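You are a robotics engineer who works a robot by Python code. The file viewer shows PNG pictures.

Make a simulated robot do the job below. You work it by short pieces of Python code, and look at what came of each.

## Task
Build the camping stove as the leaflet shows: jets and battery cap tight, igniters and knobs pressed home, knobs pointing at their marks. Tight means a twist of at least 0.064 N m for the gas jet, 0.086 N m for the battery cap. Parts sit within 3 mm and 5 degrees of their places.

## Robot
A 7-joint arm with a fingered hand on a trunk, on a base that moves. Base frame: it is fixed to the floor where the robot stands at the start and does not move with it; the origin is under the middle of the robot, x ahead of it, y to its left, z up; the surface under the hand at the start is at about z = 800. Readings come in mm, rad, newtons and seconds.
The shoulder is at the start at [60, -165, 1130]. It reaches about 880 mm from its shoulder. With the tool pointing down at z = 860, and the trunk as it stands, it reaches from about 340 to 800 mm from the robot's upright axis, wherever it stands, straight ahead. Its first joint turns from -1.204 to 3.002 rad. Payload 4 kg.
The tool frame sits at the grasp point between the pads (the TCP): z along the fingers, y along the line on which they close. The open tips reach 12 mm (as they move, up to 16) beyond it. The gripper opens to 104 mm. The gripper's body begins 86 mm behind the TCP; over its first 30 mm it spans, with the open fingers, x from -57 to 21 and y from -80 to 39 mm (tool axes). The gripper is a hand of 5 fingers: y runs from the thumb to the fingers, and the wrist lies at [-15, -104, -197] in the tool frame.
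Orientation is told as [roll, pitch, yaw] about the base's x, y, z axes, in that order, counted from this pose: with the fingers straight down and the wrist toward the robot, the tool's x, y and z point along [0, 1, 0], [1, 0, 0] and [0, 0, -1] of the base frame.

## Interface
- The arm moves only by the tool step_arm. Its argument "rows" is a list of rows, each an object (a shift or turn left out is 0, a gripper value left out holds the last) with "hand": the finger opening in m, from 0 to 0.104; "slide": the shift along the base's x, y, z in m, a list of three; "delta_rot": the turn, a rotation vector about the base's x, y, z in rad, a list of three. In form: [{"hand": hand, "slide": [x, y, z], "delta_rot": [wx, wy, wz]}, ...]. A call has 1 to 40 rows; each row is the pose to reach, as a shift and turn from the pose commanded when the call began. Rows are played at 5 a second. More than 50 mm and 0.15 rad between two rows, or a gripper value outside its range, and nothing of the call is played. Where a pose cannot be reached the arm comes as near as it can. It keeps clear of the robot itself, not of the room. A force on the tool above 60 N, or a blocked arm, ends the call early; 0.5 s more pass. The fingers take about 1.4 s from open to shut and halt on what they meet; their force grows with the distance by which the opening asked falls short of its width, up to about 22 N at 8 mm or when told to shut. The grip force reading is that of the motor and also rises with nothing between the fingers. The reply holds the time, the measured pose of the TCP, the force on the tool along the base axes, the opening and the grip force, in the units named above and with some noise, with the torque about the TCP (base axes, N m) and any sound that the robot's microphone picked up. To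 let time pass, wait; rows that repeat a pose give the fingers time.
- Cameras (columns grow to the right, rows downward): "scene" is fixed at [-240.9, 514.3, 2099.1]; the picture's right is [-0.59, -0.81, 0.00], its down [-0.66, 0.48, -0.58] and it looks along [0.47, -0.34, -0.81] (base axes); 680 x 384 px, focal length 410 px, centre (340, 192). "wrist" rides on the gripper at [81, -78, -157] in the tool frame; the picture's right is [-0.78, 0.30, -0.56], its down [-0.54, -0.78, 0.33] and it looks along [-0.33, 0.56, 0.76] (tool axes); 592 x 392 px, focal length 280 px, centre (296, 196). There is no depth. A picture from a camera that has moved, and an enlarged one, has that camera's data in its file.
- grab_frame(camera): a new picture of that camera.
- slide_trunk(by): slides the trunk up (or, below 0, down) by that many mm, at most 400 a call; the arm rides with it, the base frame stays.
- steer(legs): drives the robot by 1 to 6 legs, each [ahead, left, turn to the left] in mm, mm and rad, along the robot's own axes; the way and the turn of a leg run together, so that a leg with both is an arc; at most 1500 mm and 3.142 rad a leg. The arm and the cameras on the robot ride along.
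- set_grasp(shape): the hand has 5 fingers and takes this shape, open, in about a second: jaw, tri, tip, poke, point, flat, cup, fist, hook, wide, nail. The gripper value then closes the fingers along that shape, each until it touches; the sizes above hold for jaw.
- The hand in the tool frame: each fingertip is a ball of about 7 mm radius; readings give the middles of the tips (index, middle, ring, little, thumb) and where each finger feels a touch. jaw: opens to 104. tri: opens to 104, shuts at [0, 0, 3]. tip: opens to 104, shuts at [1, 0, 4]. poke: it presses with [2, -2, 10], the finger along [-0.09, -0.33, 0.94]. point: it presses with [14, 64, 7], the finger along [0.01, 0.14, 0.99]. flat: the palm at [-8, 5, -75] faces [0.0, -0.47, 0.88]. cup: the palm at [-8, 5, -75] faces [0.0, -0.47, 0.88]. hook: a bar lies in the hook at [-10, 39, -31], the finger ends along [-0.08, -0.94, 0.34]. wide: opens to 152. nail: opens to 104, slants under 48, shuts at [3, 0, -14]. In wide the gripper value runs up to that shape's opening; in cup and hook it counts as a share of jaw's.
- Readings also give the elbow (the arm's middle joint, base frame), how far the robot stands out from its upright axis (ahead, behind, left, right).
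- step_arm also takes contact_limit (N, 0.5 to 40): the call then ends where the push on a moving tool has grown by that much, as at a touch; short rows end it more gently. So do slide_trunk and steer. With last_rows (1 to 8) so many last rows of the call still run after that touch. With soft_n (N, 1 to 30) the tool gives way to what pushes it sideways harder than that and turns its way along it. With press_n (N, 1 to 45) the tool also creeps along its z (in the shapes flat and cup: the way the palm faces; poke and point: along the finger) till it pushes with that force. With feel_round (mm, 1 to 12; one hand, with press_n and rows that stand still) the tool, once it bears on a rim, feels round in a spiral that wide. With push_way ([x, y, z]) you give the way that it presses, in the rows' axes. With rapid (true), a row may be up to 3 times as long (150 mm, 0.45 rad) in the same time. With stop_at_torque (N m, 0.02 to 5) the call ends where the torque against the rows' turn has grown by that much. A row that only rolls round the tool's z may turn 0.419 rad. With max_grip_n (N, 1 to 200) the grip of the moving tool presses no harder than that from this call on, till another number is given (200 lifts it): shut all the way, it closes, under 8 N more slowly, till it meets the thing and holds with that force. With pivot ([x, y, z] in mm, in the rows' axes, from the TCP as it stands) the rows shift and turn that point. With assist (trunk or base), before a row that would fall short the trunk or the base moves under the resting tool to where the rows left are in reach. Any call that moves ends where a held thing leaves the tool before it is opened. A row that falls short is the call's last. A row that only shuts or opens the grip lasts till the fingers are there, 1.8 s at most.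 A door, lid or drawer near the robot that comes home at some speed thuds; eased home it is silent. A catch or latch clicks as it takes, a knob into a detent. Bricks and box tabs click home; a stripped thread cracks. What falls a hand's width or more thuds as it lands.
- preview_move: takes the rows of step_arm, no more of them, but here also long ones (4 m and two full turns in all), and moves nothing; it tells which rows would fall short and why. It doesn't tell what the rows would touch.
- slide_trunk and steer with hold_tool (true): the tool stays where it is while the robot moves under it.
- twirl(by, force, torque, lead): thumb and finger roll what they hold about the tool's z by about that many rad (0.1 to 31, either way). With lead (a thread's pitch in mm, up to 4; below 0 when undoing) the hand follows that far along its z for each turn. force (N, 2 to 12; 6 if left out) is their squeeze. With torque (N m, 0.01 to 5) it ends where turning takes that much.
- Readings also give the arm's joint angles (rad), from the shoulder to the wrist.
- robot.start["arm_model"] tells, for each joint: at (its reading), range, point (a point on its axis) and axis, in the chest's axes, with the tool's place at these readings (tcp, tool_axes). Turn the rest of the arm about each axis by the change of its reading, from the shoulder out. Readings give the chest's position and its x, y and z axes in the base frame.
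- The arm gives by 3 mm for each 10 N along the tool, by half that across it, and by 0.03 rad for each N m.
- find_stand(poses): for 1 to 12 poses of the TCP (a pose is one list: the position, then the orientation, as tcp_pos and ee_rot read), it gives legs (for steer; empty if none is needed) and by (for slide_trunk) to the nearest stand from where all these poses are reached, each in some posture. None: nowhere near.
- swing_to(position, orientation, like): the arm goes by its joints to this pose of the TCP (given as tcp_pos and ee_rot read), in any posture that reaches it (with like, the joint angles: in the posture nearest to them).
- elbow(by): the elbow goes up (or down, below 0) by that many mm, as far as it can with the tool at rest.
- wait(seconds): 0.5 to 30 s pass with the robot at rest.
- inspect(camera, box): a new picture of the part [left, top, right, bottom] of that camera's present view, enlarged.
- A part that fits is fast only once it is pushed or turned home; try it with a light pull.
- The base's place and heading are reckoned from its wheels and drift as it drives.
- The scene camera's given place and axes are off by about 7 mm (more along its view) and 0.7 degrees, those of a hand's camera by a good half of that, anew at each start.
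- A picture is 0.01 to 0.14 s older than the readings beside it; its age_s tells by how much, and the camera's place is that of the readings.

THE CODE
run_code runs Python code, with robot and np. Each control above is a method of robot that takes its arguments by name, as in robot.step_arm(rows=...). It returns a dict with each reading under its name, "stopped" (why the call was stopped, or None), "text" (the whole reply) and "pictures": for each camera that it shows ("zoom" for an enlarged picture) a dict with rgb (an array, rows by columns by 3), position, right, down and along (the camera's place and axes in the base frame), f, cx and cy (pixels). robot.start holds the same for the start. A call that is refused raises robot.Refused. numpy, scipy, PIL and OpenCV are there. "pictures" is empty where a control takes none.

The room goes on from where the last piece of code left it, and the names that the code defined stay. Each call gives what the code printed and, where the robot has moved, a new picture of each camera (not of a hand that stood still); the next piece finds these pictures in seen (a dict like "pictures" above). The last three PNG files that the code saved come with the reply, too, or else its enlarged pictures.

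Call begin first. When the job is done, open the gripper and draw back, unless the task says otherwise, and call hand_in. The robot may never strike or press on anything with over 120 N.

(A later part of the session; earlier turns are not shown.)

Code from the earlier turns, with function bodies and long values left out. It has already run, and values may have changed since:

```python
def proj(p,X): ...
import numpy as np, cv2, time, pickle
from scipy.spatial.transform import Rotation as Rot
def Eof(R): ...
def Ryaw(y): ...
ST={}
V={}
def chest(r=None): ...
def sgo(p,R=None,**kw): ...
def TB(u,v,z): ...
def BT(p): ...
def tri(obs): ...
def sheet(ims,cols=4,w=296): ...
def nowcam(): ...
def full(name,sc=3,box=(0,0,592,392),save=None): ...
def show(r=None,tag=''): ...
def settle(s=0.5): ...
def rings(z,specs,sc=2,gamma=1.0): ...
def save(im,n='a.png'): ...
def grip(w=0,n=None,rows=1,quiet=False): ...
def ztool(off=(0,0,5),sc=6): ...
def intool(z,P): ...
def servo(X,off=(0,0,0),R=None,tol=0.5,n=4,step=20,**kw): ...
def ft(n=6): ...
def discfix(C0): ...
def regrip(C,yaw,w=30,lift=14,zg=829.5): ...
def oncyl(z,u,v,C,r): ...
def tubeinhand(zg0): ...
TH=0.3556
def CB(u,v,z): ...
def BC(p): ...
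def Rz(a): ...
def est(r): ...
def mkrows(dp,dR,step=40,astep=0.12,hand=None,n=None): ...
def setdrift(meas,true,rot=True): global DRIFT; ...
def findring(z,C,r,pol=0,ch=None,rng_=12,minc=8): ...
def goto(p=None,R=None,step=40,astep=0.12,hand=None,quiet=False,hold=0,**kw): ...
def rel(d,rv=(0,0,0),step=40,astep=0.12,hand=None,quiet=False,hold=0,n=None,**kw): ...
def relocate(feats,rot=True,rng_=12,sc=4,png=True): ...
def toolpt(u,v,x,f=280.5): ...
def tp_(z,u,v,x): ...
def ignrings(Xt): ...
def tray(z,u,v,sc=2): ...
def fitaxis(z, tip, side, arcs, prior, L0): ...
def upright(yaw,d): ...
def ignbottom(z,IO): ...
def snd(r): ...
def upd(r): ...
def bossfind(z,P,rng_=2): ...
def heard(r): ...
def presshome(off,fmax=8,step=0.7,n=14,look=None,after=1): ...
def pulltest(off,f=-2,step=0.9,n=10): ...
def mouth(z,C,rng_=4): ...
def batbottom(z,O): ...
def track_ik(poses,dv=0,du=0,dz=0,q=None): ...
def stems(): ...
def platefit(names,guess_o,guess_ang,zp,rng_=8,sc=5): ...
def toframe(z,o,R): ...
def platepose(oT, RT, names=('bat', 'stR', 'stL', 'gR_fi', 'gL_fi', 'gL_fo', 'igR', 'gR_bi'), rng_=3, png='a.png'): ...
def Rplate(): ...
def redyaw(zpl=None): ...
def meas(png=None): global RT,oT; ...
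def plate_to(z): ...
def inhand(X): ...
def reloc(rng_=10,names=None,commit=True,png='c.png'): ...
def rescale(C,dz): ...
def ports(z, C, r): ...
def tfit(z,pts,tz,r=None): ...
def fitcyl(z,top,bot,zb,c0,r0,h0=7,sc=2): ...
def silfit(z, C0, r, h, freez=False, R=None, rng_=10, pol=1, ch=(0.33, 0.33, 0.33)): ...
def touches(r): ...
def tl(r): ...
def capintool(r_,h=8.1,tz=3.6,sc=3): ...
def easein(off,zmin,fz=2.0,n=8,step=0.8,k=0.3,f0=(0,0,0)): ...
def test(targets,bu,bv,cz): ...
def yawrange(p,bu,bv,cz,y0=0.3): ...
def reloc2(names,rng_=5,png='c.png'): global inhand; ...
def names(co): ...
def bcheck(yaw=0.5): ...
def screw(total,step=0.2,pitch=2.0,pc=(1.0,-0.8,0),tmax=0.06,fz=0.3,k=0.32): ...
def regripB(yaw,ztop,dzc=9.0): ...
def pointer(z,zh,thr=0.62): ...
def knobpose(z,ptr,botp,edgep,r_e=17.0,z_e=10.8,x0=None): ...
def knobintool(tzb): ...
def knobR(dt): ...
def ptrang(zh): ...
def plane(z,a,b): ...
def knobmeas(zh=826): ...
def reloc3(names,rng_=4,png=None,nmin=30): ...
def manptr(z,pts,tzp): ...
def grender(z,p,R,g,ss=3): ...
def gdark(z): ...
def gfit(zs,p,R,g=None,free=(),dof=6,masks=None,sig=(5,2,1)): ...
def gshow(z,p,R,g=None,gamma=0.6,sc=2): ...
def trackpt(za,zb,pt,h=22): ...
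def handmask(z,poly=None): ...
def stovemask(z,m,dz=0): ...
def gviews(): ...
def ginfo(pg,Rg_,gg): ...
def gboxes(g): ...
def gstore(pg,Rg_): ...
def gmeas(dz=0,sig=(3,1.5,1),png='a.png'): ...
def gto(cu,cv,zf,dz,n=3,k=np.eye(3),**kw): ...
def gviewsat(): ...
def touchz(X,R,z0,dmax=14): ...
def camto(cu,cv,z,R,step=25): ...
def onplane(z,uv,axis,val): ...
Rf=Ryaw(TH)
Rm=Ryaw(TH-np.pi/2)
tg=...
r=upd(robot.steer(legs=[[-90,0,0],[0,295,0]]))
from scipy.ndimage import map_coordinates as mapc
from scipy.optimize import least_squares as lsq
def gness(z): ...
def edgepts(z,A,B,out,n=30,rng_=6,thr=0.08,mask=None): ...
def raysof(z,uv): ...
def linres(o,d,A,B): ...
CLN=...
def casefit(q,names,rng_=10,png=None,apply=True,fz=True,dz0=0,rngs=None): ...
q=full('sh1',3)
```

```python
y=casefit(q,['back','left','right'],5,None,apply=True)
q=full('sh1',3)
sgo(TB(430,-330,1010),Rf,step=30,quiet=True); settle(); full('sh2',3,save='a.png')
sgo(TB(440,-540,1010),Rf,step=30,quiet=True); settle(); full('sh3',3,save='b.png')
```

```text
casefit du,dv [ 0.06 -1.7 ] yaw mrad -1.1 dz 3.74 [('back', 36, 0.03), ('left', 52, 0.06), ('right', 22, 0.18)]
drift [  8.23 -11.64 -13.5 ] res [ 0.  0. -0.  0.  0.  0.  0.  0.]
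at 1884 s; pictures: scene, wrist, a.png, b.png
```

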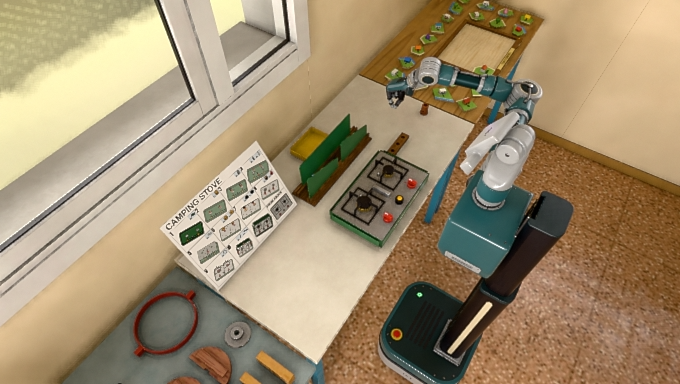

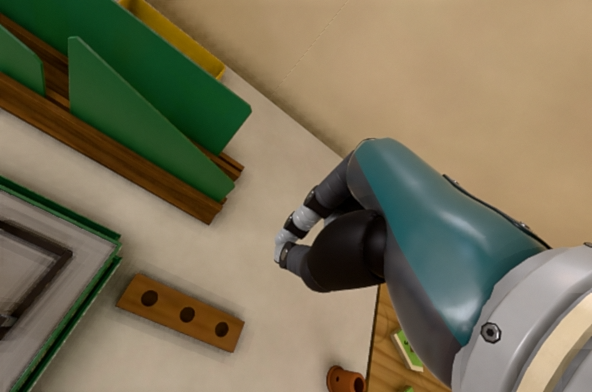

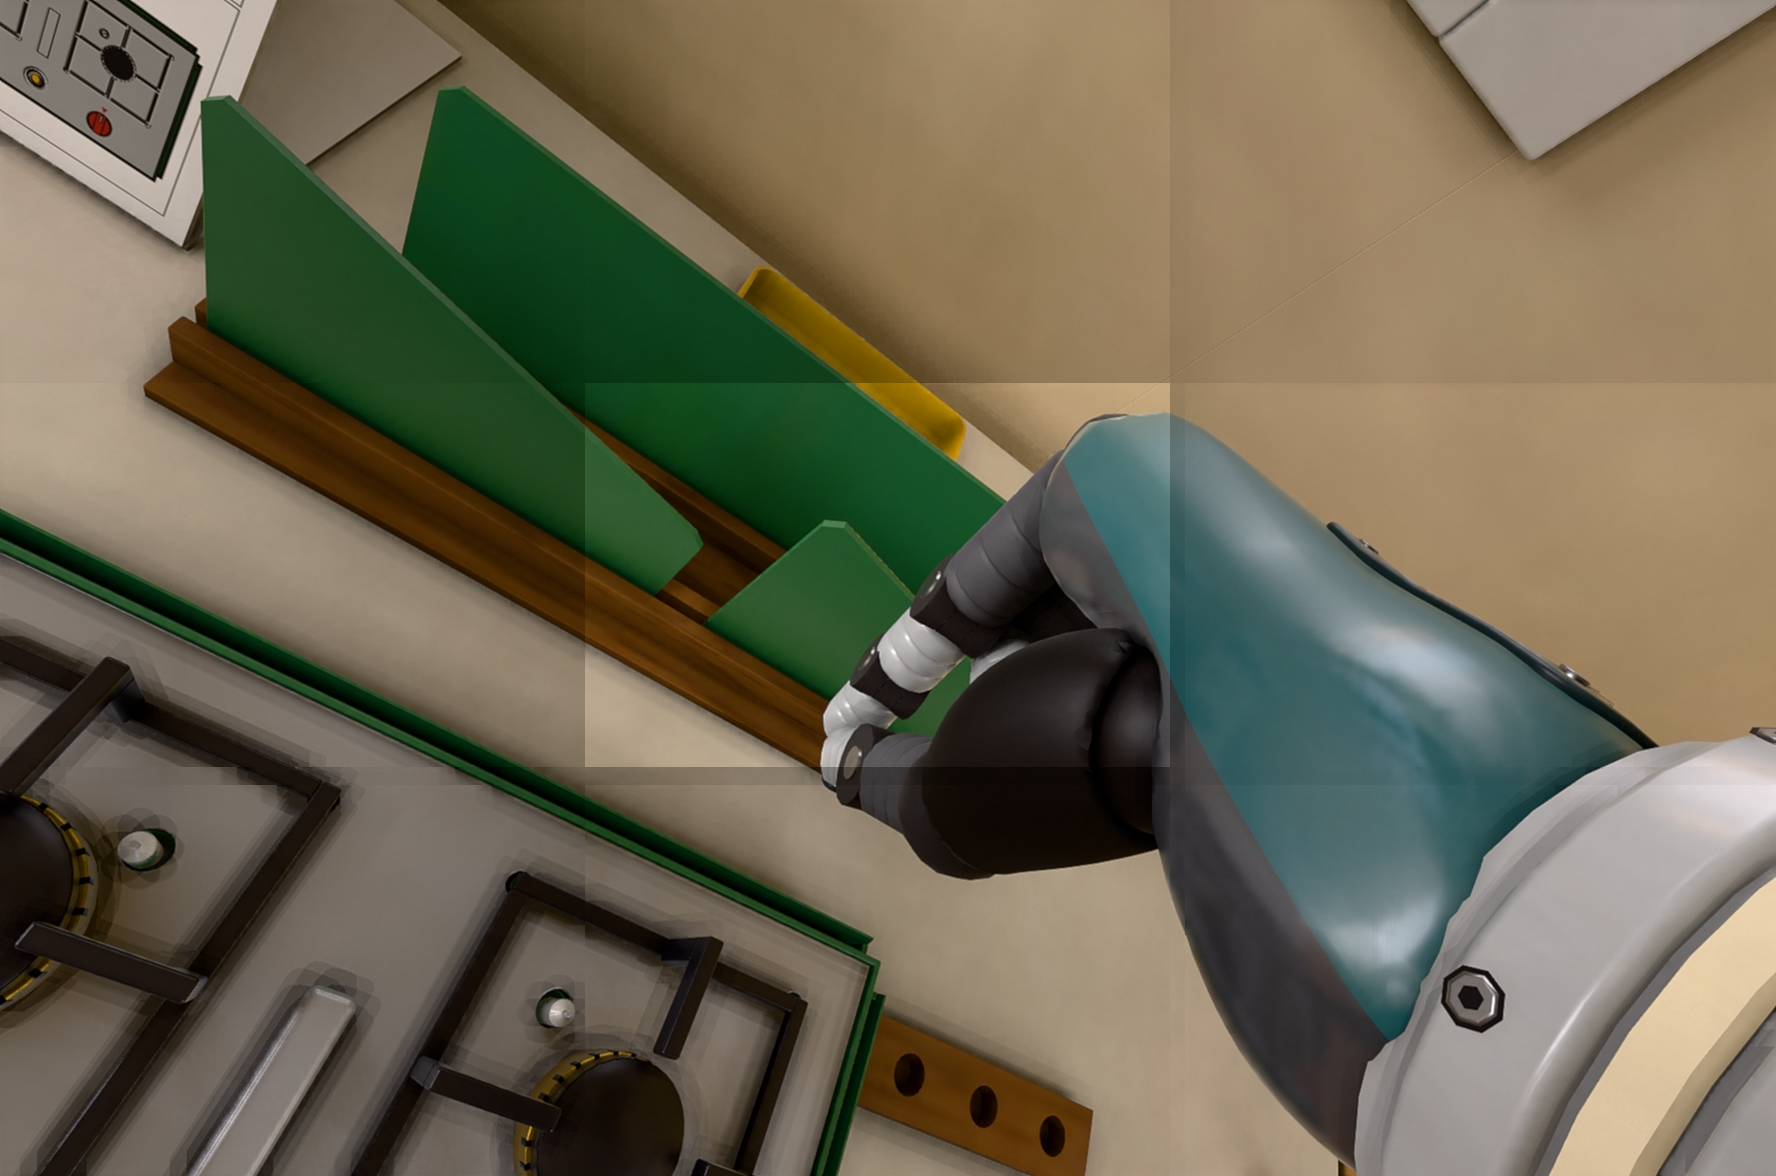

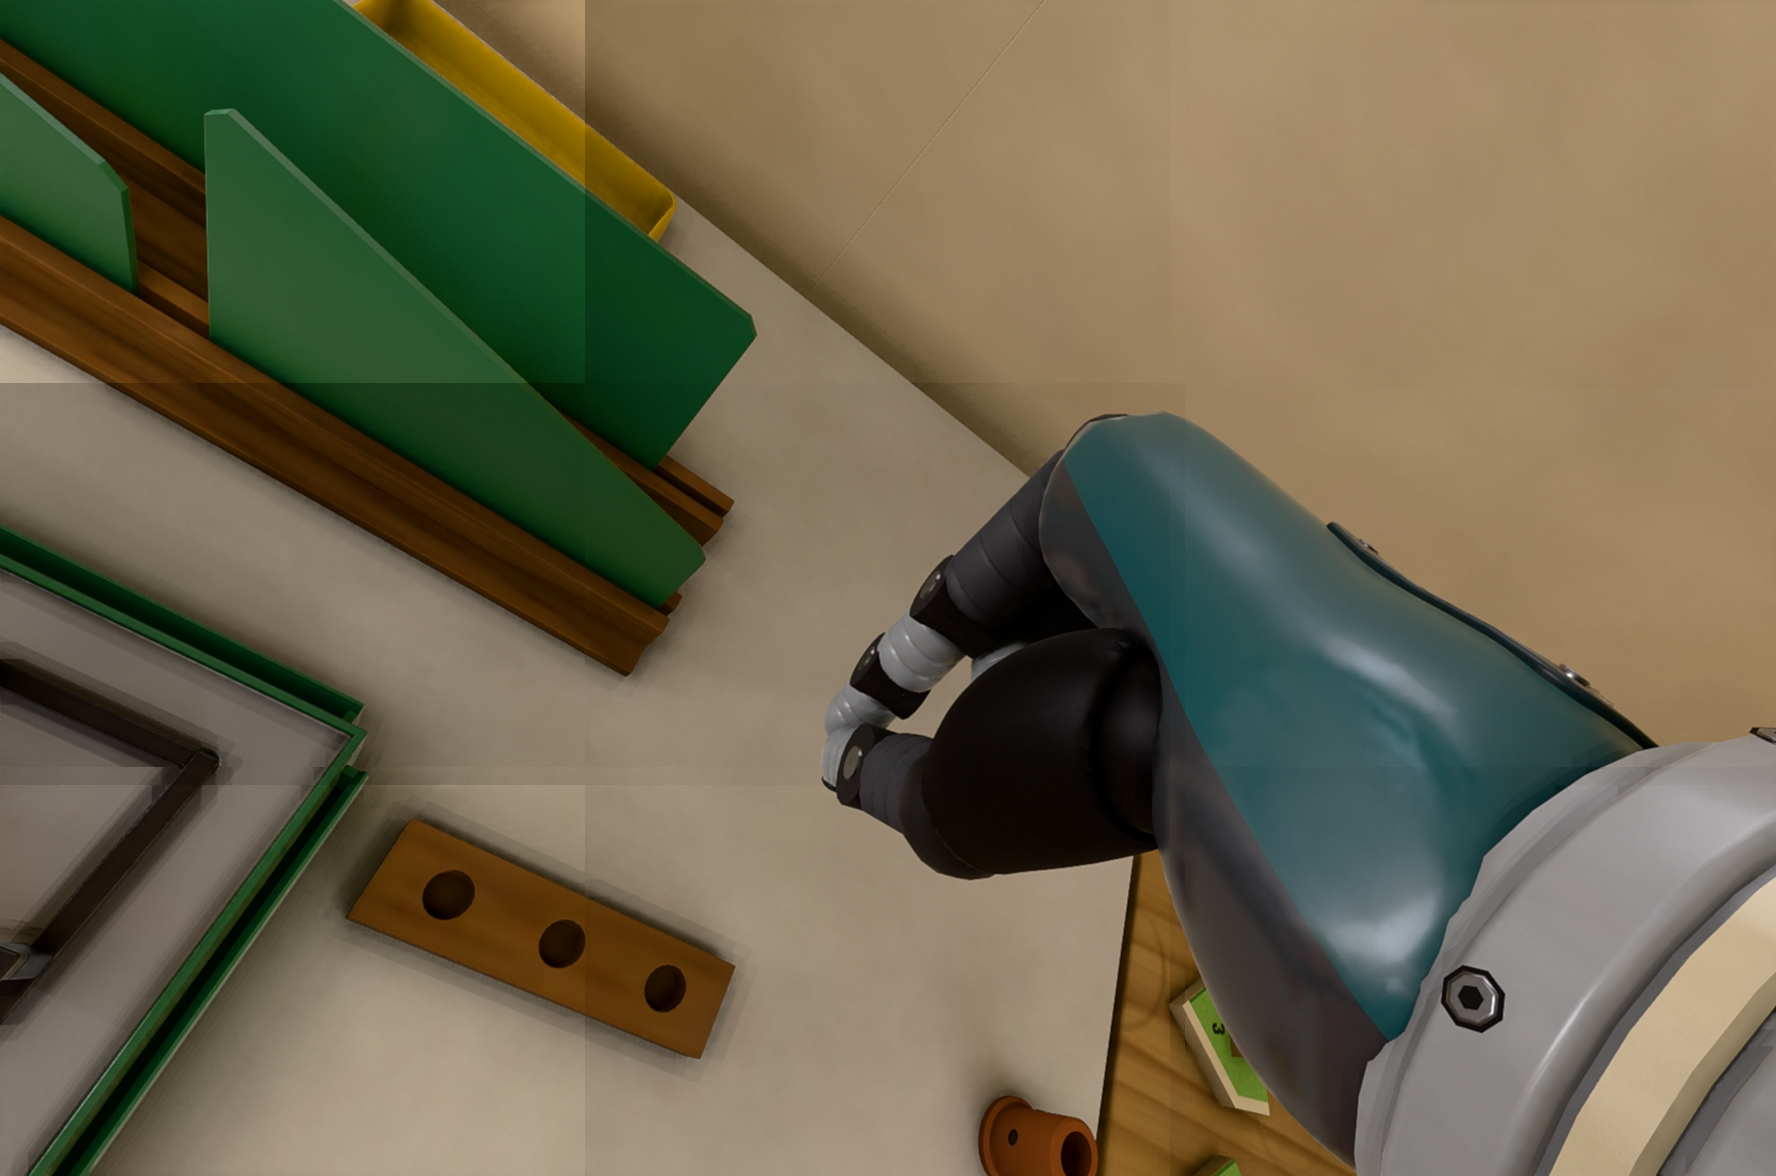

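```python
sgo(TB(590,-470,1010),Rf,step=30,quiet=True); settle(); full('sh4',3,save='a.png')
sgo(TB(610,-240,1010),Rf,step=30,quiet=True); settle(); full('sh5',3,save='b.png'); print(BT(nowcam()['position']))
```

```text
[ 531.43 -162.19 1168.71]
at 1889 s; pictures: scene, wrist, a.png, b.png
```

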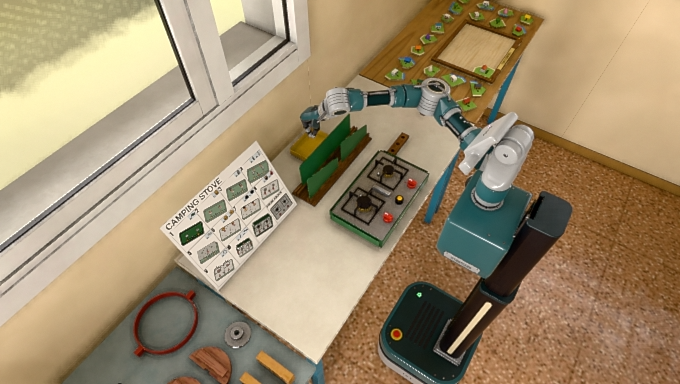

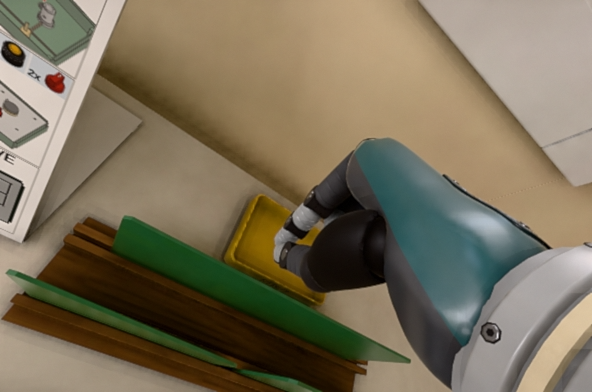

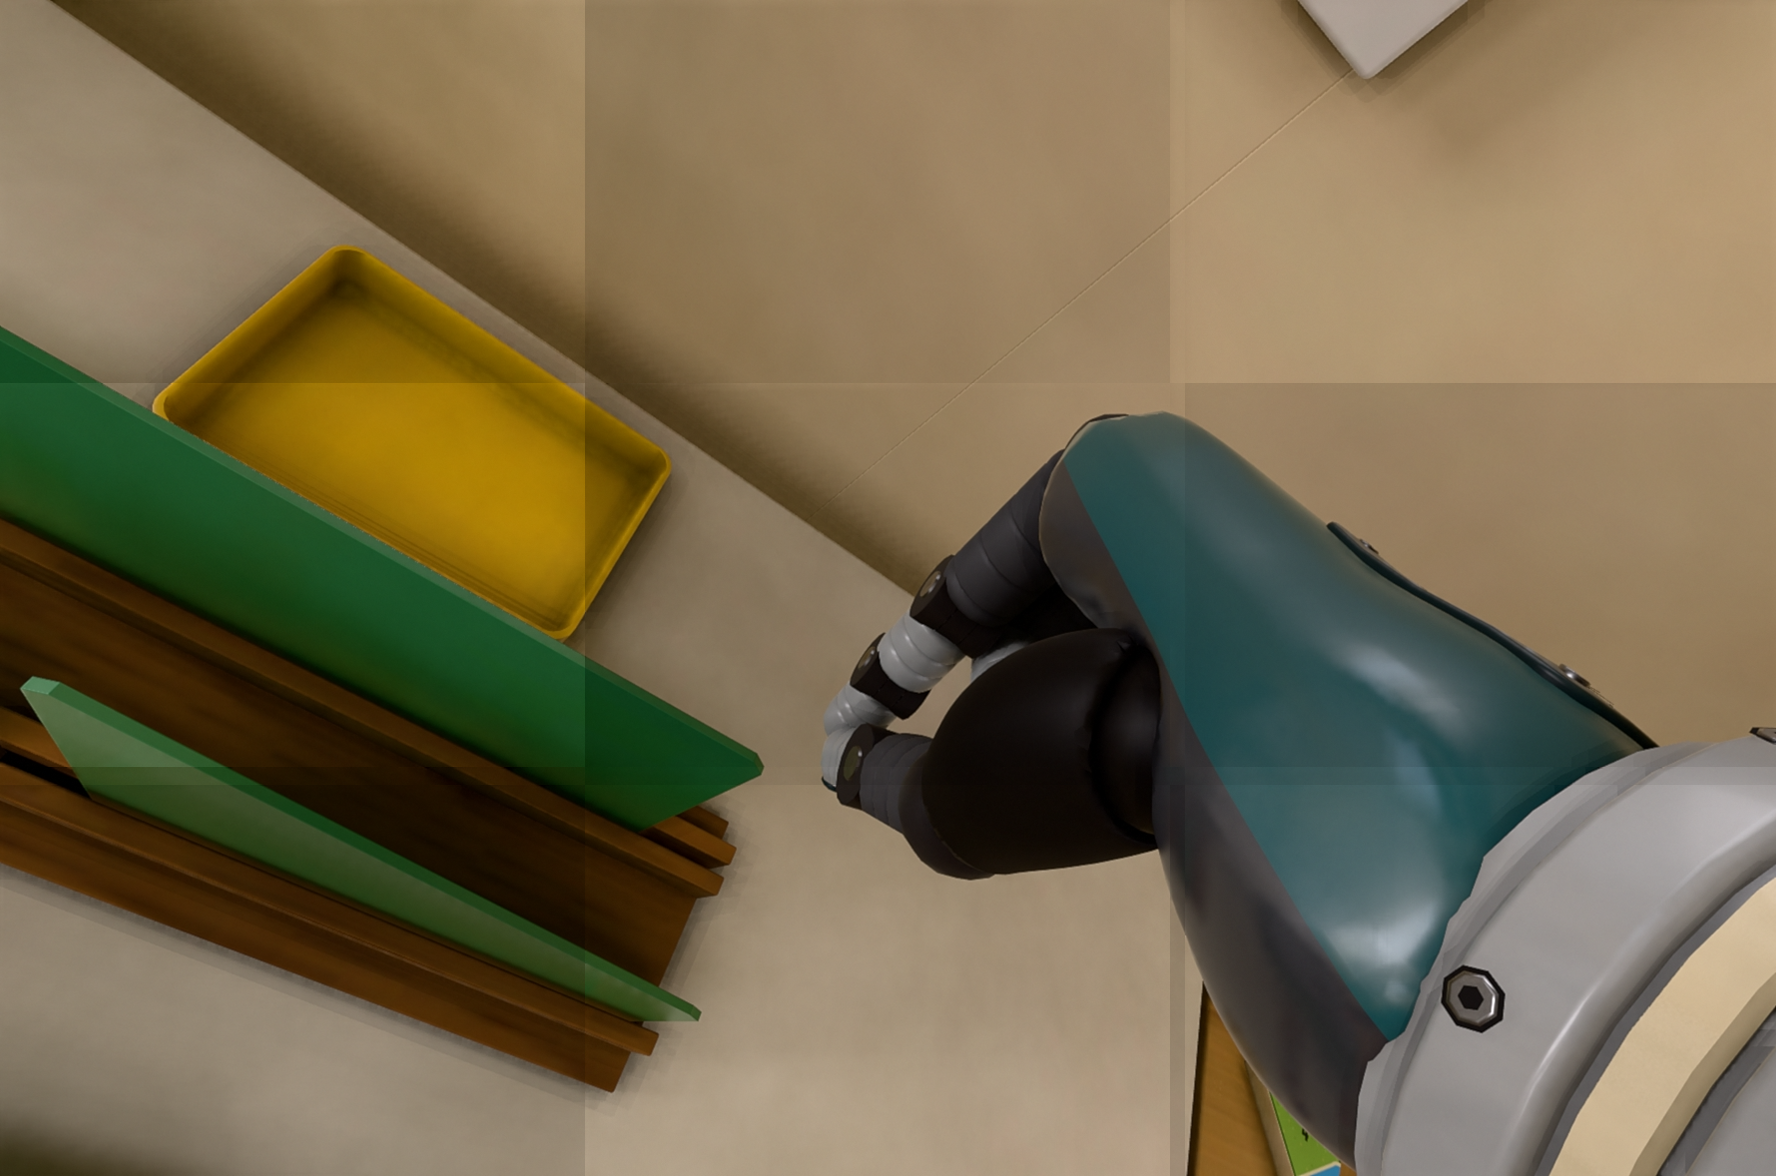

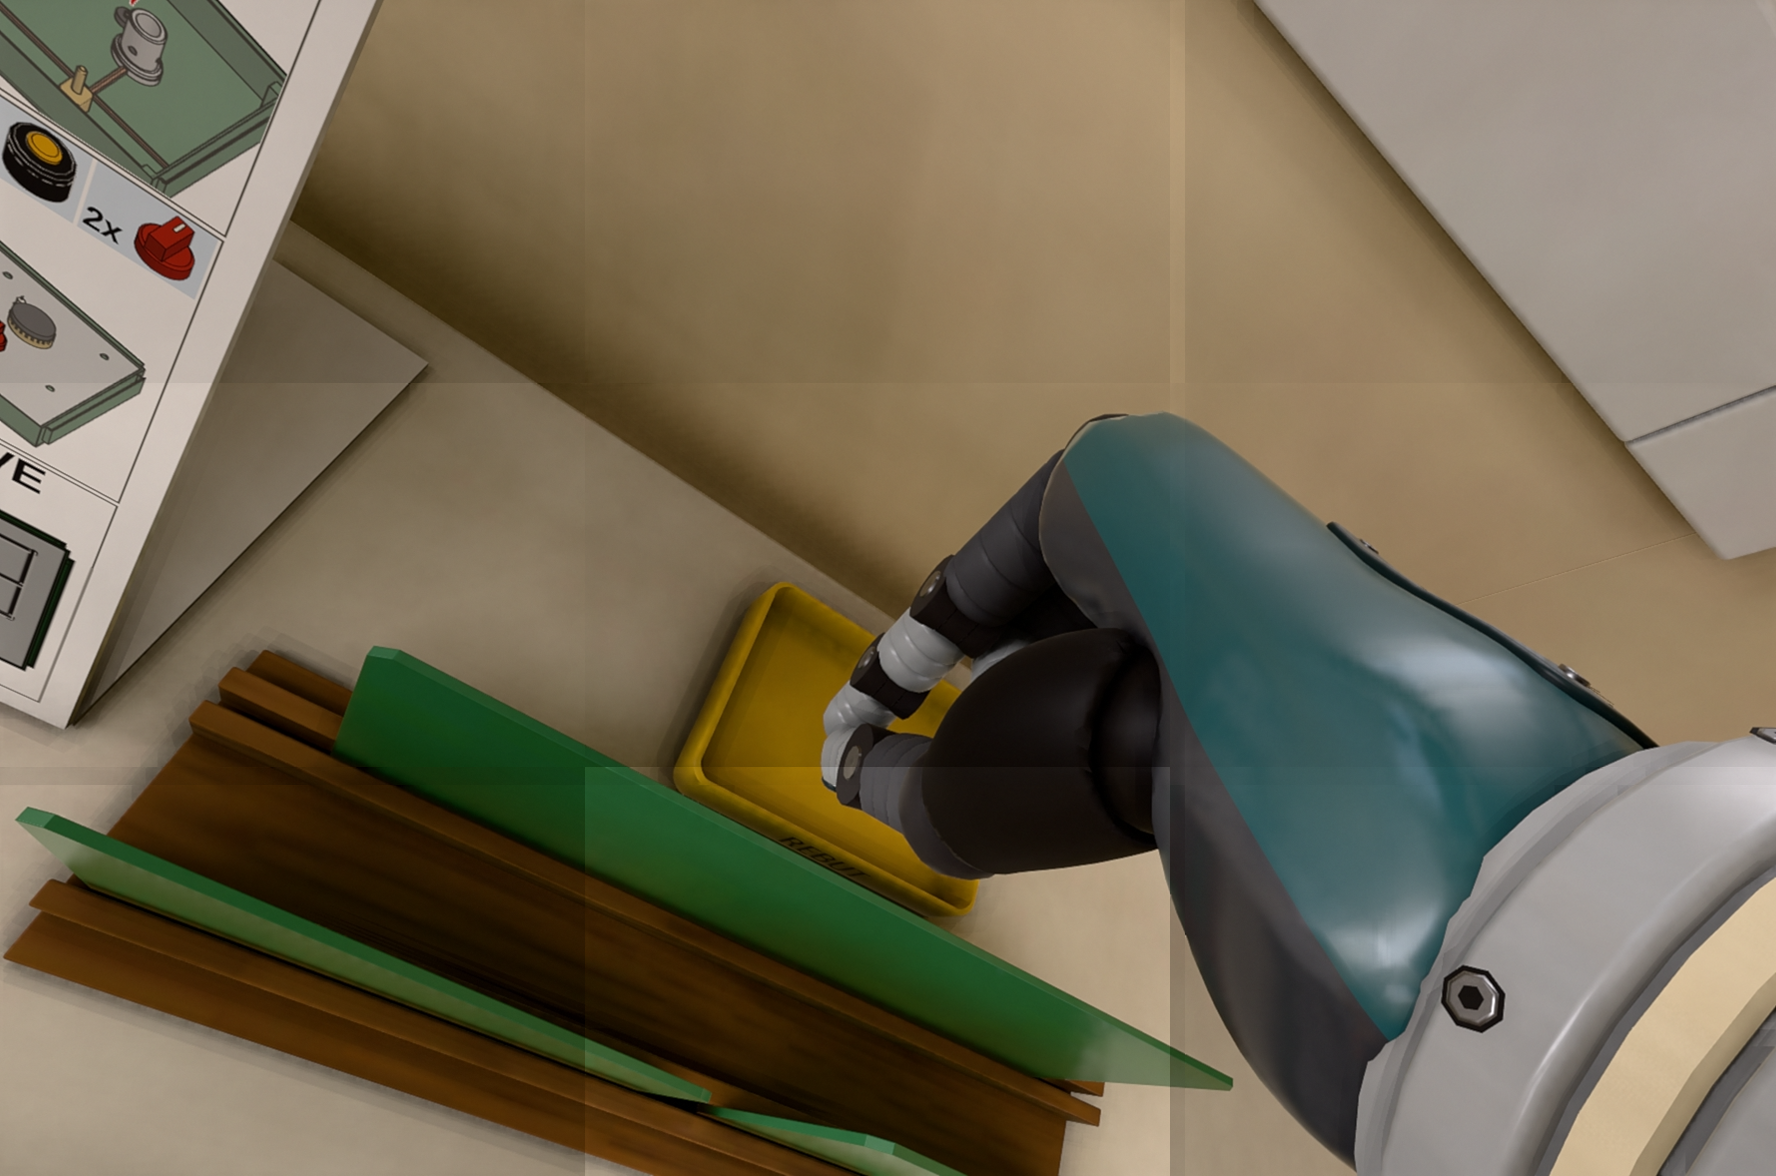

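```python
O={'B_Llo':[('sh1',803,322),('sh2',439,94),('sh5',368,655)],'B_Lup':[('sh1',819,323),('sh2',459,93),('sh5',394,660)],
'B_Rlo':[('sh3',756,336),('sh4',762,774),('sh5',1231,1090)],'B_Rup':[('sh3',749,319),('sh4',752,762)],'B_Rrack':[('sh3',655,470),('sh4',640,831)],
'S1_hlo':[('sh1',682,361),('sh2',202,103),('sh5',16,820)],'S1_hup':[('sh1',699,362),('sh2',225,102),('sh5',44,828)],'S1_hrack':[('sh1',597,488),('sh2',207,329),('sh5',92,890)],
'S1_lup':[('sh2',694,533),('sh3',101,167)],'S1_llo':[('sh2',701,548),('sh3',122,194)],'S1_lrack':[('sh2',655,594),('sh3',132,292)],
'S2_hlo':[('sh2',824,526),('sh3',205,117),('sh4',21,689),('sh5',866,1147)],'S2_hup':[('sh2',843,527),('sh3',228,115),('sh4',47,693)],'S2_hrack':[('sh2',704,623),('sh3',210,338),('sh4',90,797)],
'S2_llo':[('sh3',704,561),('sh4',699,1020)],'S2_lrack':[('sh3',659,608),('sh4',635,1022)],
'rack_FL':[('sh1',545,535),('sh2',144,388),('sh5',4,958)],'rail_FL':[('sh2',168,327),('sh5',29,904)],'rack_FR':[('sh3',627,674),('sh4',612,1091)]}
SP={}
for k,o in O.items():
    X,res=tri([(V[n],u,v) for n,u,v in o]); SP[k]=BT(X); print(k,BT(X).round(1),res)
```

```text
B_Llo [ 596.5 -140.4  928.6] [2.16 1.98 0.67]
B_Lup [ 596.8 -146.1  933.8] [2.32 2.18 0.76]
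B_Rlo [ 598.2 -479.1  931. ] [2.24 0.69 1.58]
B_Rup [ 597.3 -473.1  938.3] [1.46 1.46]
B_Rrack [ 591.5 -479.1  830.7] [1.54 1.54]
S1_hlo [ 536.7 -107.2  928.4] [2.33 2.36 0.84]
S1_hup [ 537.2 -112.8  933.5] [2.5  2.57 0.82]
S1_hrack [ 529.7 -108.5  824.7] [2.69 3.23 2.65]
S1_lup [ 538.4 -290.2  879. ] [0.3 0.3]
S1_llo [ 537.5 -296.4  873.7] [0.27 0.27]
S1_lrack [ 534.4 -296.   824.8] [0.43 0.43]
S2_hlo [ 537.9 -323.   930.4] [0.64 1.25 0.72 1.16]
S2_hup [ 538.9 -328.7  936. ] [0.78 1.22 1.06]
S2_hrack [ 532.5 -323.4  826.7] [2.17 1.49 2.79]
S2_llo [ 535.4 -511.6  878.6] [0.91 0.91]
S2_lrack [ 531.9 -510.7  828.7] [2.87 2.87]
rack_FL [506.8 -99.9 800.7] [3.31 3.44 1.28]
rail_FL [ 521.8 -101.4  831.6] [0.99 0.99]
rack_FR [ 508.7 -518.4  805.8] [0.19 0.19]
at 1889 s; pictures: none, as the robot has not moved
```

```python
r=upd(robot.set_grasp(shape='tri')); grip(30,12)
Rb=Ryaw(TH+np.radians(3))
servo(TB(596,-310,962),(0,0,0),Rb,n=2,step=20)
q=full('sh6',3,save='a.png'); print(ST['r']['fingertips'])
```

```text
t 1891.9 p [ 654.9  -12.8 1010.2] e [-0.    0.01  0.35] raw [643.5, 1.6, 1013.4] F [-0.16, -0.01, -0.02] T [0.0, 0.04, 0.03] w 31.4 g 0.1 stop: None
    | stops so far: 1, the hardest at 63 N
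    tips [8.6, 22.3, 4.1] [-0.5, -23.0, 3.1]
servo 1 err [-0.38 -0.33  0.2 ] rot [-0.66 -1.96  1.53] mrad
[[8.6, 22.3, 4.1], [-9.2, 22.0, 4.0], [-24.9, -7.0, -55.7], [-36.1, -8.0, -62.5], [-0.5, -23.0, 3.1]]
at 1895 s; pictures: scene, wrist, a.png
```

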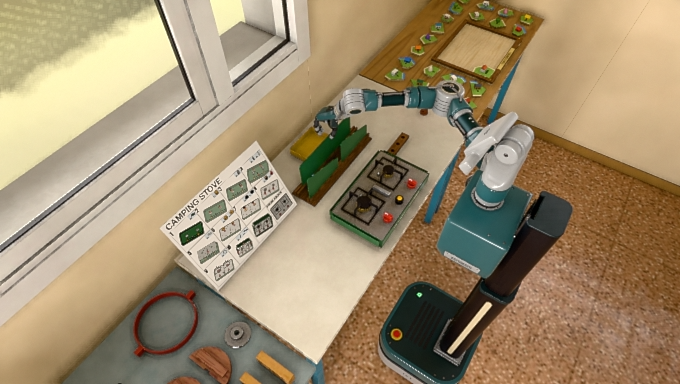

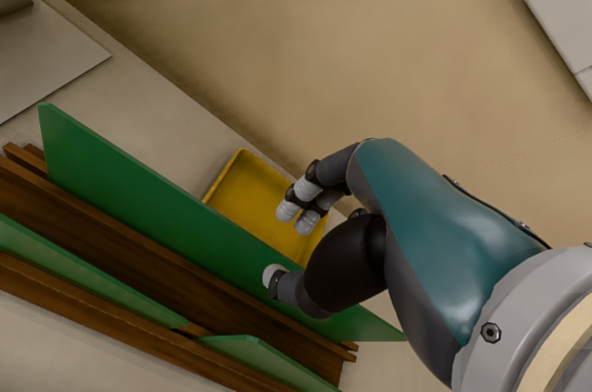

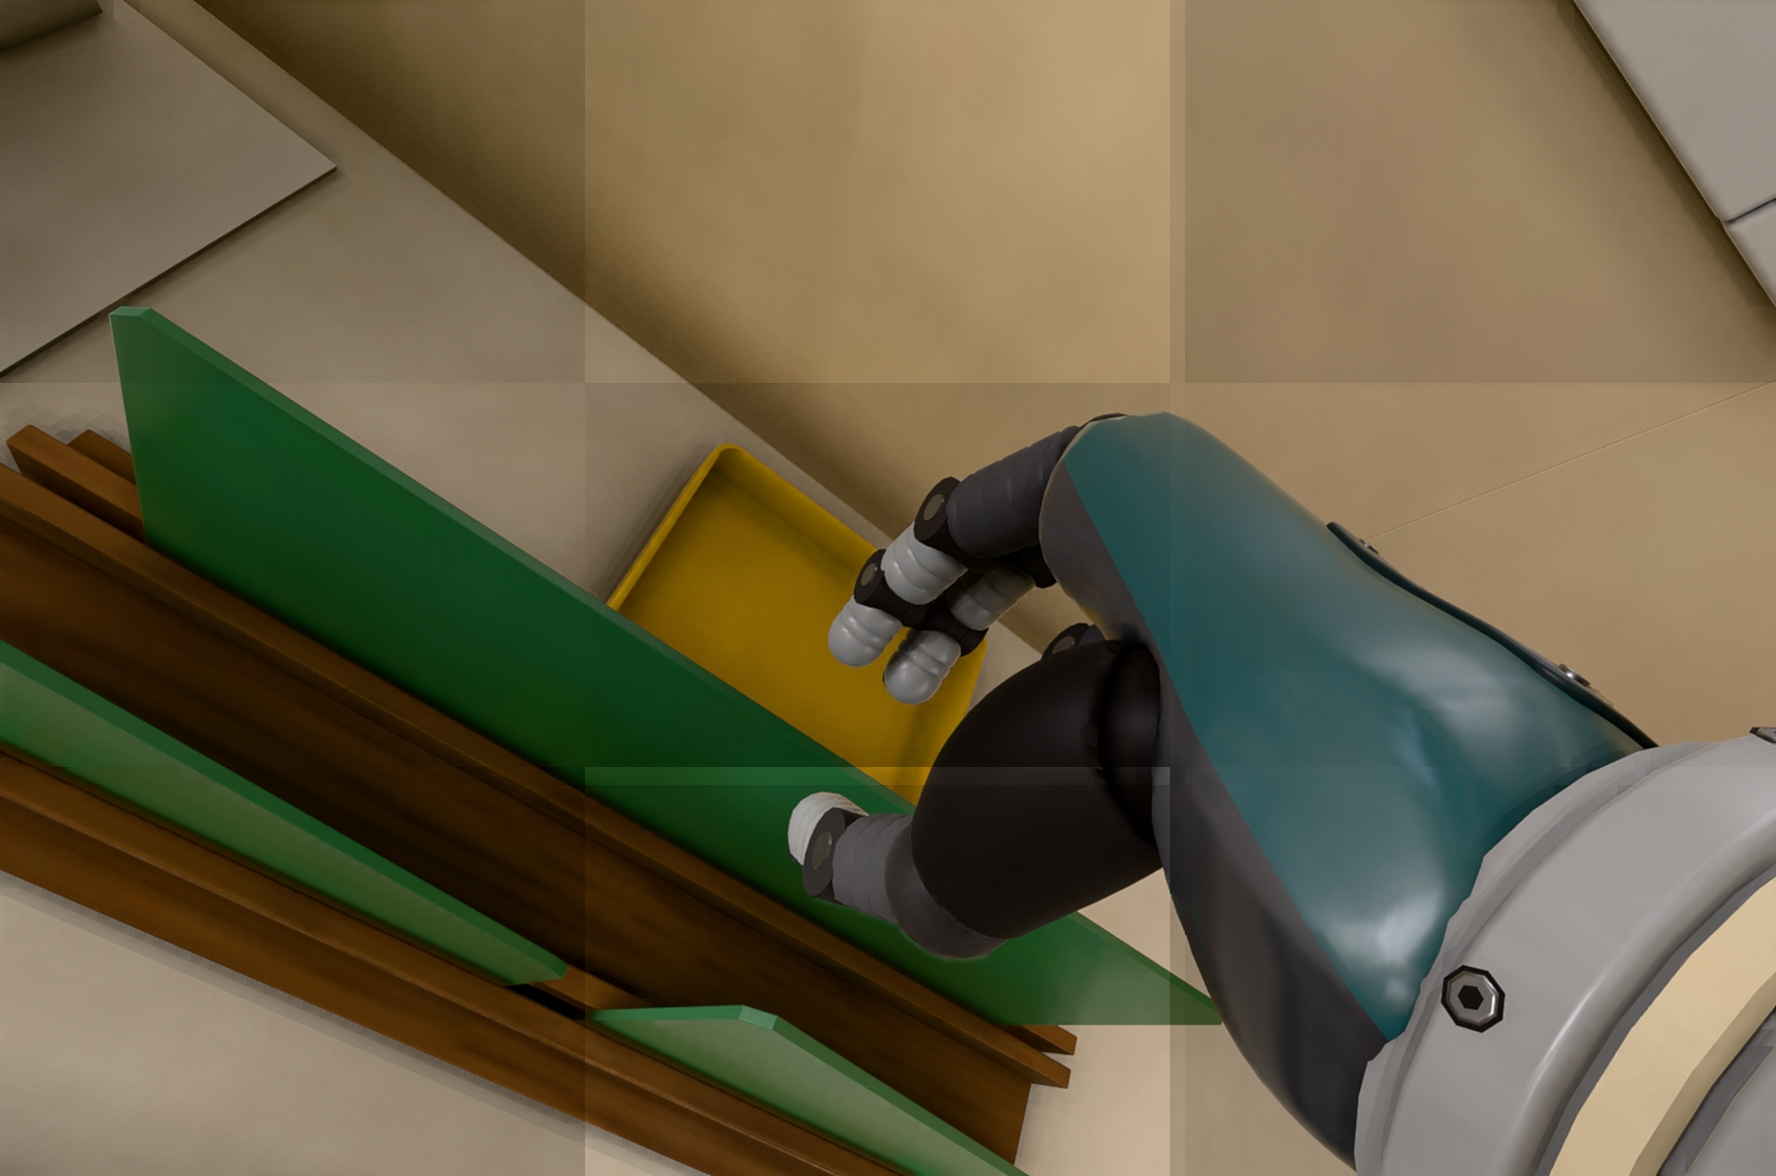

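```python
def pfit(z,pts,lines,p,R):
    def un(y): return p+y[:3],Rot.from_rotvec(y[3:]/150).as_matrix()@R
    def res(y):
        P,Q=un(y); o=[]
        for m,uv in pts:
            c,d=raysof(z,np.array([uv],float)); X=P+Q@np.array(m,float); e=np.cross(X-c,d[0]); o+=list(e)
        for (a,b),uvs in lines:
            c,d=raysof(z,np.array(uvs,float)); o+=list(linres(c,d,P+Q@np.array(a,float),P+Q@np.array(b,float)))
        return np.r_[o,y*0.003]
    s=lsq(res,np.zeros(6)); return (*un(s.x),np.round(s.fun[:-6],2))
z=V['sh6']; t=1.5
pts=[((170,-t,-124),(109,317)),((164,-t,-130),(146,318)),((164,t,-130),(153,308)),((170,t,-124),(117,307)),((-170,-t,-124),(1220,1024))]
lines=[(((170,-t,0),(170,-t,-124)),[(144,541)]),(((-170,-t,0),(-170,-t,-124)),[(1000,1024)]),(((164,t,-130),(-164,t,-130)),[(607,606),(915,808),(1075,914)])]
P,Q,e=pfit(z,pts,lines,TB(592,-310,805),Rf); print(BT(P),np.degrees(Rot.from_matrix(Rz(-TH)@Q@Rf.T@Rz(TH)).as_rotvec()),e)
top=P+Q@np.array([0,0,-130]); print('top mid',BT(top),'tool',ST['R'].T@(top-ST['p']))
PB0,QB0=P,Q
```

```text
[ 592.41 -309.59  804.99] [0.73 2.98 0.21] [-0.16  0.17  0.07 -0.26 -0.72 -0.51  0.26 -0.19 -0.05  0.34  0.6   0.46  0.   -0.47  0.49 -0.12 -0.08 -0.   -0.24 -0.65]
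top mid [ 599.19 -311.23  934.8 ] tool [-1.58  2.68 26.99]
at 1895 s; pictures: none, as the robot has not moved
```

```python
servo(TB(595,-310.4,950),(0,0,0),Rf,n=2,step=6,contact_limit=2)
servo(TB(594.5,-310.4,920),(0,0,0),Rf,n=2,step=5,contact_limit=2)
f0,t0,_=ft(3); print(f0,t0)
r=grip(12,6); r=settle(); tl(r)
r=grip(0,6); r=settle(); tl(r); f1,t1,_=ft(3); print(f1-f0,t1-t0)
save(rings(ztool((0,0,0),4),[],2,0.7),'a.png')
```

```text
servo 1 err [ 0.73 -0.64  0.26] rot [ 2.38  3.21 -3.22] mrad
servo 1 err [-0.16  0.19 -0.45] rot [ 3.37  2.32 -1.39] mrad
[-0.07 -0.03 -0.07] [0.01 0.01 0.01]
 t 1903.6 p [665.5 -84.2 920.4] e [-0.   -0.    0.36] raw [656.1, -69.8, 923.7] F [-0.04, -0.12, 0.1] T [-0.01, 0.01, 0.03] w 12.0 g 0.1 stop: None
    | stops so far: 1, the hardest at 63 N
    tips [8.3, 10.9, 2.9] [0.3, -10.0, 2.2]
1904.3 920.4 [-0.03, -0.06, -0.36] 10.6 0.0 [] [[7.6, 12.1, 3.9], [-8.0, 13.6, 4.6], [-0.3, -13.9, 2.7]]
 t 1905.3 p [665.6 -84.5 919.2] e [-0.01 -0.    0.36] raw [657.2, -69.6, 923.0] F [0.45, 0.24, 0.09] T [0.01, -0.02, -0.03] w 0.7 g 6.1 stop: None
    | touch: [[8.2, 0.0, 3.7], [-9.8, 0.0, 2.6], -, -, [0.0, -3.2, 2.6]]
    | stops so far: 1, the hardest at 63 N
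    tips [7.2, 5.3, 3.6] [-0.3, -9.4, 1.8]
1905.8 919.3 [0.46, 0.36, 0.18] 0.7 5.7 [[7.7, 0.3, 4.5], [-8.7, -0.5, 3.3], [0.1, -2.7, 2.8]] [[7.2, 5.3, 3.6], [-9.4, 6.1, 2.7], [-0.3, -9.4, 1.8]]
[0.1  0.2  0.24] [ 0.   -0.02 -0.02]
at 1907 s; pictures: scene, wrist, a.png
```

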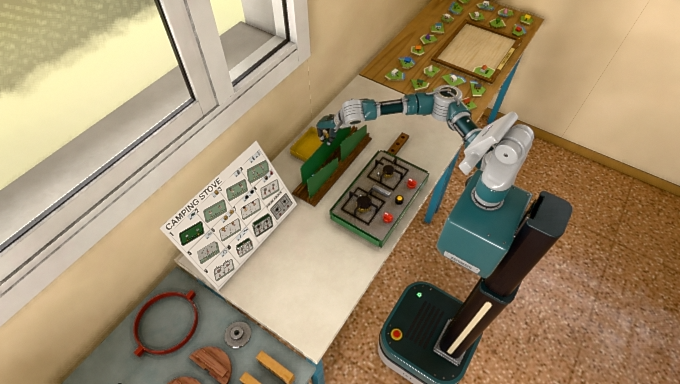

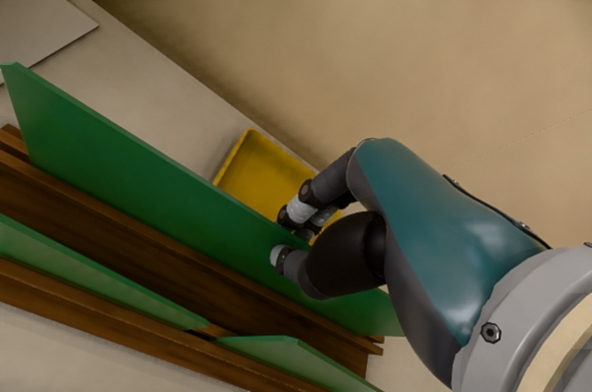

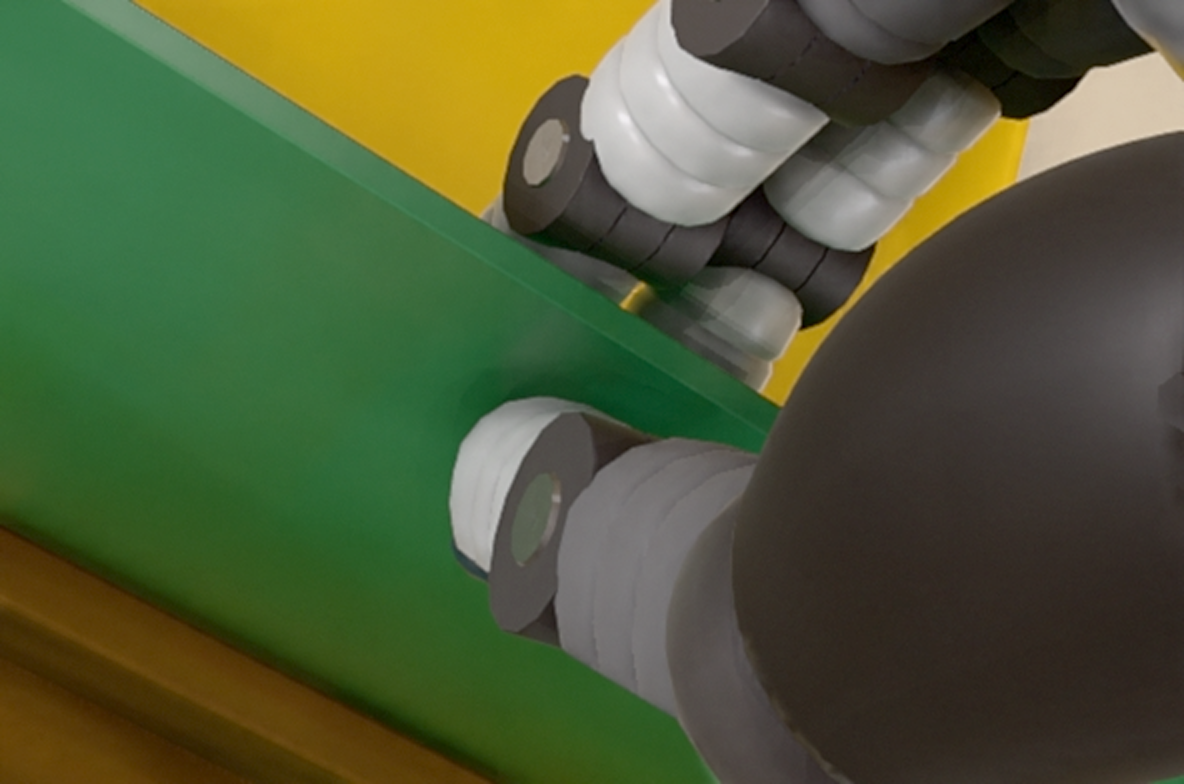

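```python
r=grip(0,16); r=settle(); tl(r); f1,t1,_=ft(2); print(f1-f0,t1-t0)
for i in range(4):
    rel((0,0,2),quiet=True); r=settle(); tl(r); print('    ',r['torque'])
```

```text
t 1908.0 p [665.3 -84.2 919.3] e [-0.   -0.    0.36] raw [657.2, -69.7, 923.1] F [-0.11, 0.07, -0.31] T [-0.01, -0.02, -0.01] w 0.0 g 16.3 stop: None
    | touch: [[8.4, 0.3, 3.7], [-8.6, 0.7, 3.0], -, -, [-1.0, -3.3, 2.3]]
    | stops so far: 1, the hardest at 63 N
    tips [7.2, 5.3, 3.6] [0.5, -7.9, 2.3]
1908.5 919.4 [0.44, 0.25, -0.29] 0.0 15.9 [[7.1, -0.1, 4.5], [-8.5, -0.5, 3.4], [0.1, -3.1, 2.4]] [[7.7, 4.9, 4.1], [-9.0, 5.0, 3.1], [0.5, -7.9, 2.3]]
[0.14 0.23 0.04] [-0.04 -0.01  0.01]
1911.0 922.0 [0.11, 0.51, 0.06] 0.0 15.8 [[7.2, -0.2, 3.3], [-9.2, -0.6, 2.9], [-0.1, -3.1, 2.7]] [[7.7, 4.9, 4.1], [-9.0, 5.0, 3.1], [0.5, -7.9, 2.3]]
     [0.03, 0.03, 0.02]
1912.0 924.5 [0.07, 0.1, -2.4] 0.0 15.6 [[7.0, -0.5, 3.9], [-9.3, 0.4, 2.5], [0.2, -2.8, 3.1]] [[7.7, 4.9, 4.1], [-9.0, 5.0, 3.1], [0.5, -7.9, 2.3]]
     [-0.01, -0.06, 0.02]
1912.9 925.7 [0.28, 0.03, -1.61] 0.0 16.4 [[7.0, -0.2, 4.4], [-9.0, -0.3, 3.4], [-0.2, -2.9, 2.7]] [[7.7, 4.9, 4.1], [-9.0, 5.0, 3.1], [0.5, -7.9, 2.3]]
     [0.03, 0.02, 0.01]
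1914.1 929.2 [0.57, -0.44, -2.46] 0.0 16.3 [[6.9, -0.4, 4.8], [-9.1, 0.3, 2.6], [0.1, -3.5, 2.6]] [[7.7, 4.9, 4.1], [-9.0, 5.0, 3.1], [0.5, -7.9, 2.3]]
     [-0.01, 0.01, 0.01]
at 1914 s; pictures: scene, wrist
```

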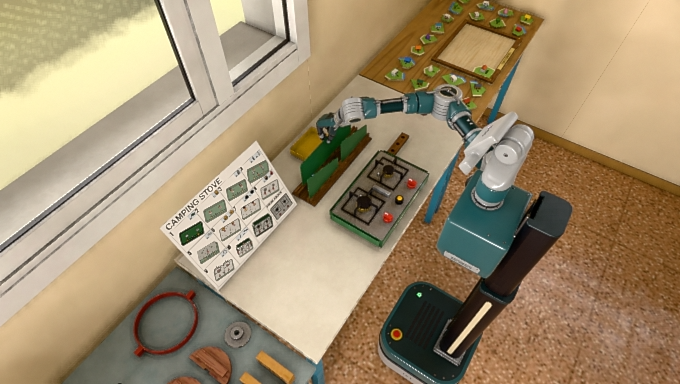

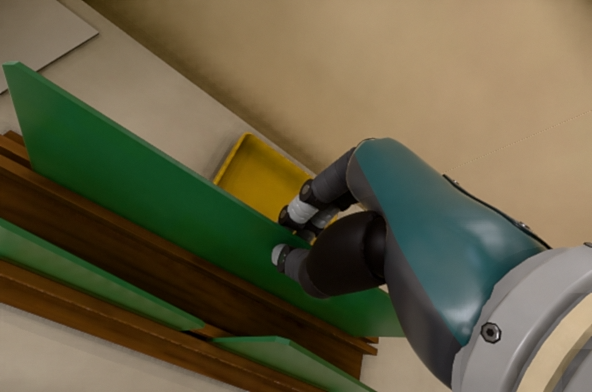

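```python
rel((0,0,26),step=4,quiet=True); r=settle(); tl(r); print(r['torque'])
rel((0,0,30),step=8,quiet=True); r=settle(); tl(r); print(r['torque'])
q=full('bh1',3,save='a.png')
```

```text
1916.8 953.8 [-0.03, -0.54, -1.99] 0.0 16.1 [[9.2, -0.5, 3.8], [-8.1, 1.1, 2.8], [-0.2, -2.7, 2.5]] [[8.9, 3.4, 4.1], [-8.1, 5.2, 4.2], [0.5, -7.9, 2.3]]
[-0.01, 0.0, -0.01]
1918.4 984.4 [0.06, -0.17, -2.08] 0.0 15.8 [[9.4, 0.4, 4.5], [-9.6, 0.8, 2.6], [0.0, -1.8, 3.0]] [[8.9, 5.0, 4.3], [-10.2, 4.6, 4.3], [0.3, -6.5, 2.4]]
[0.05, 0.0, -0.04]
at 1918 s; pictures: scene, wrist, a.png
```

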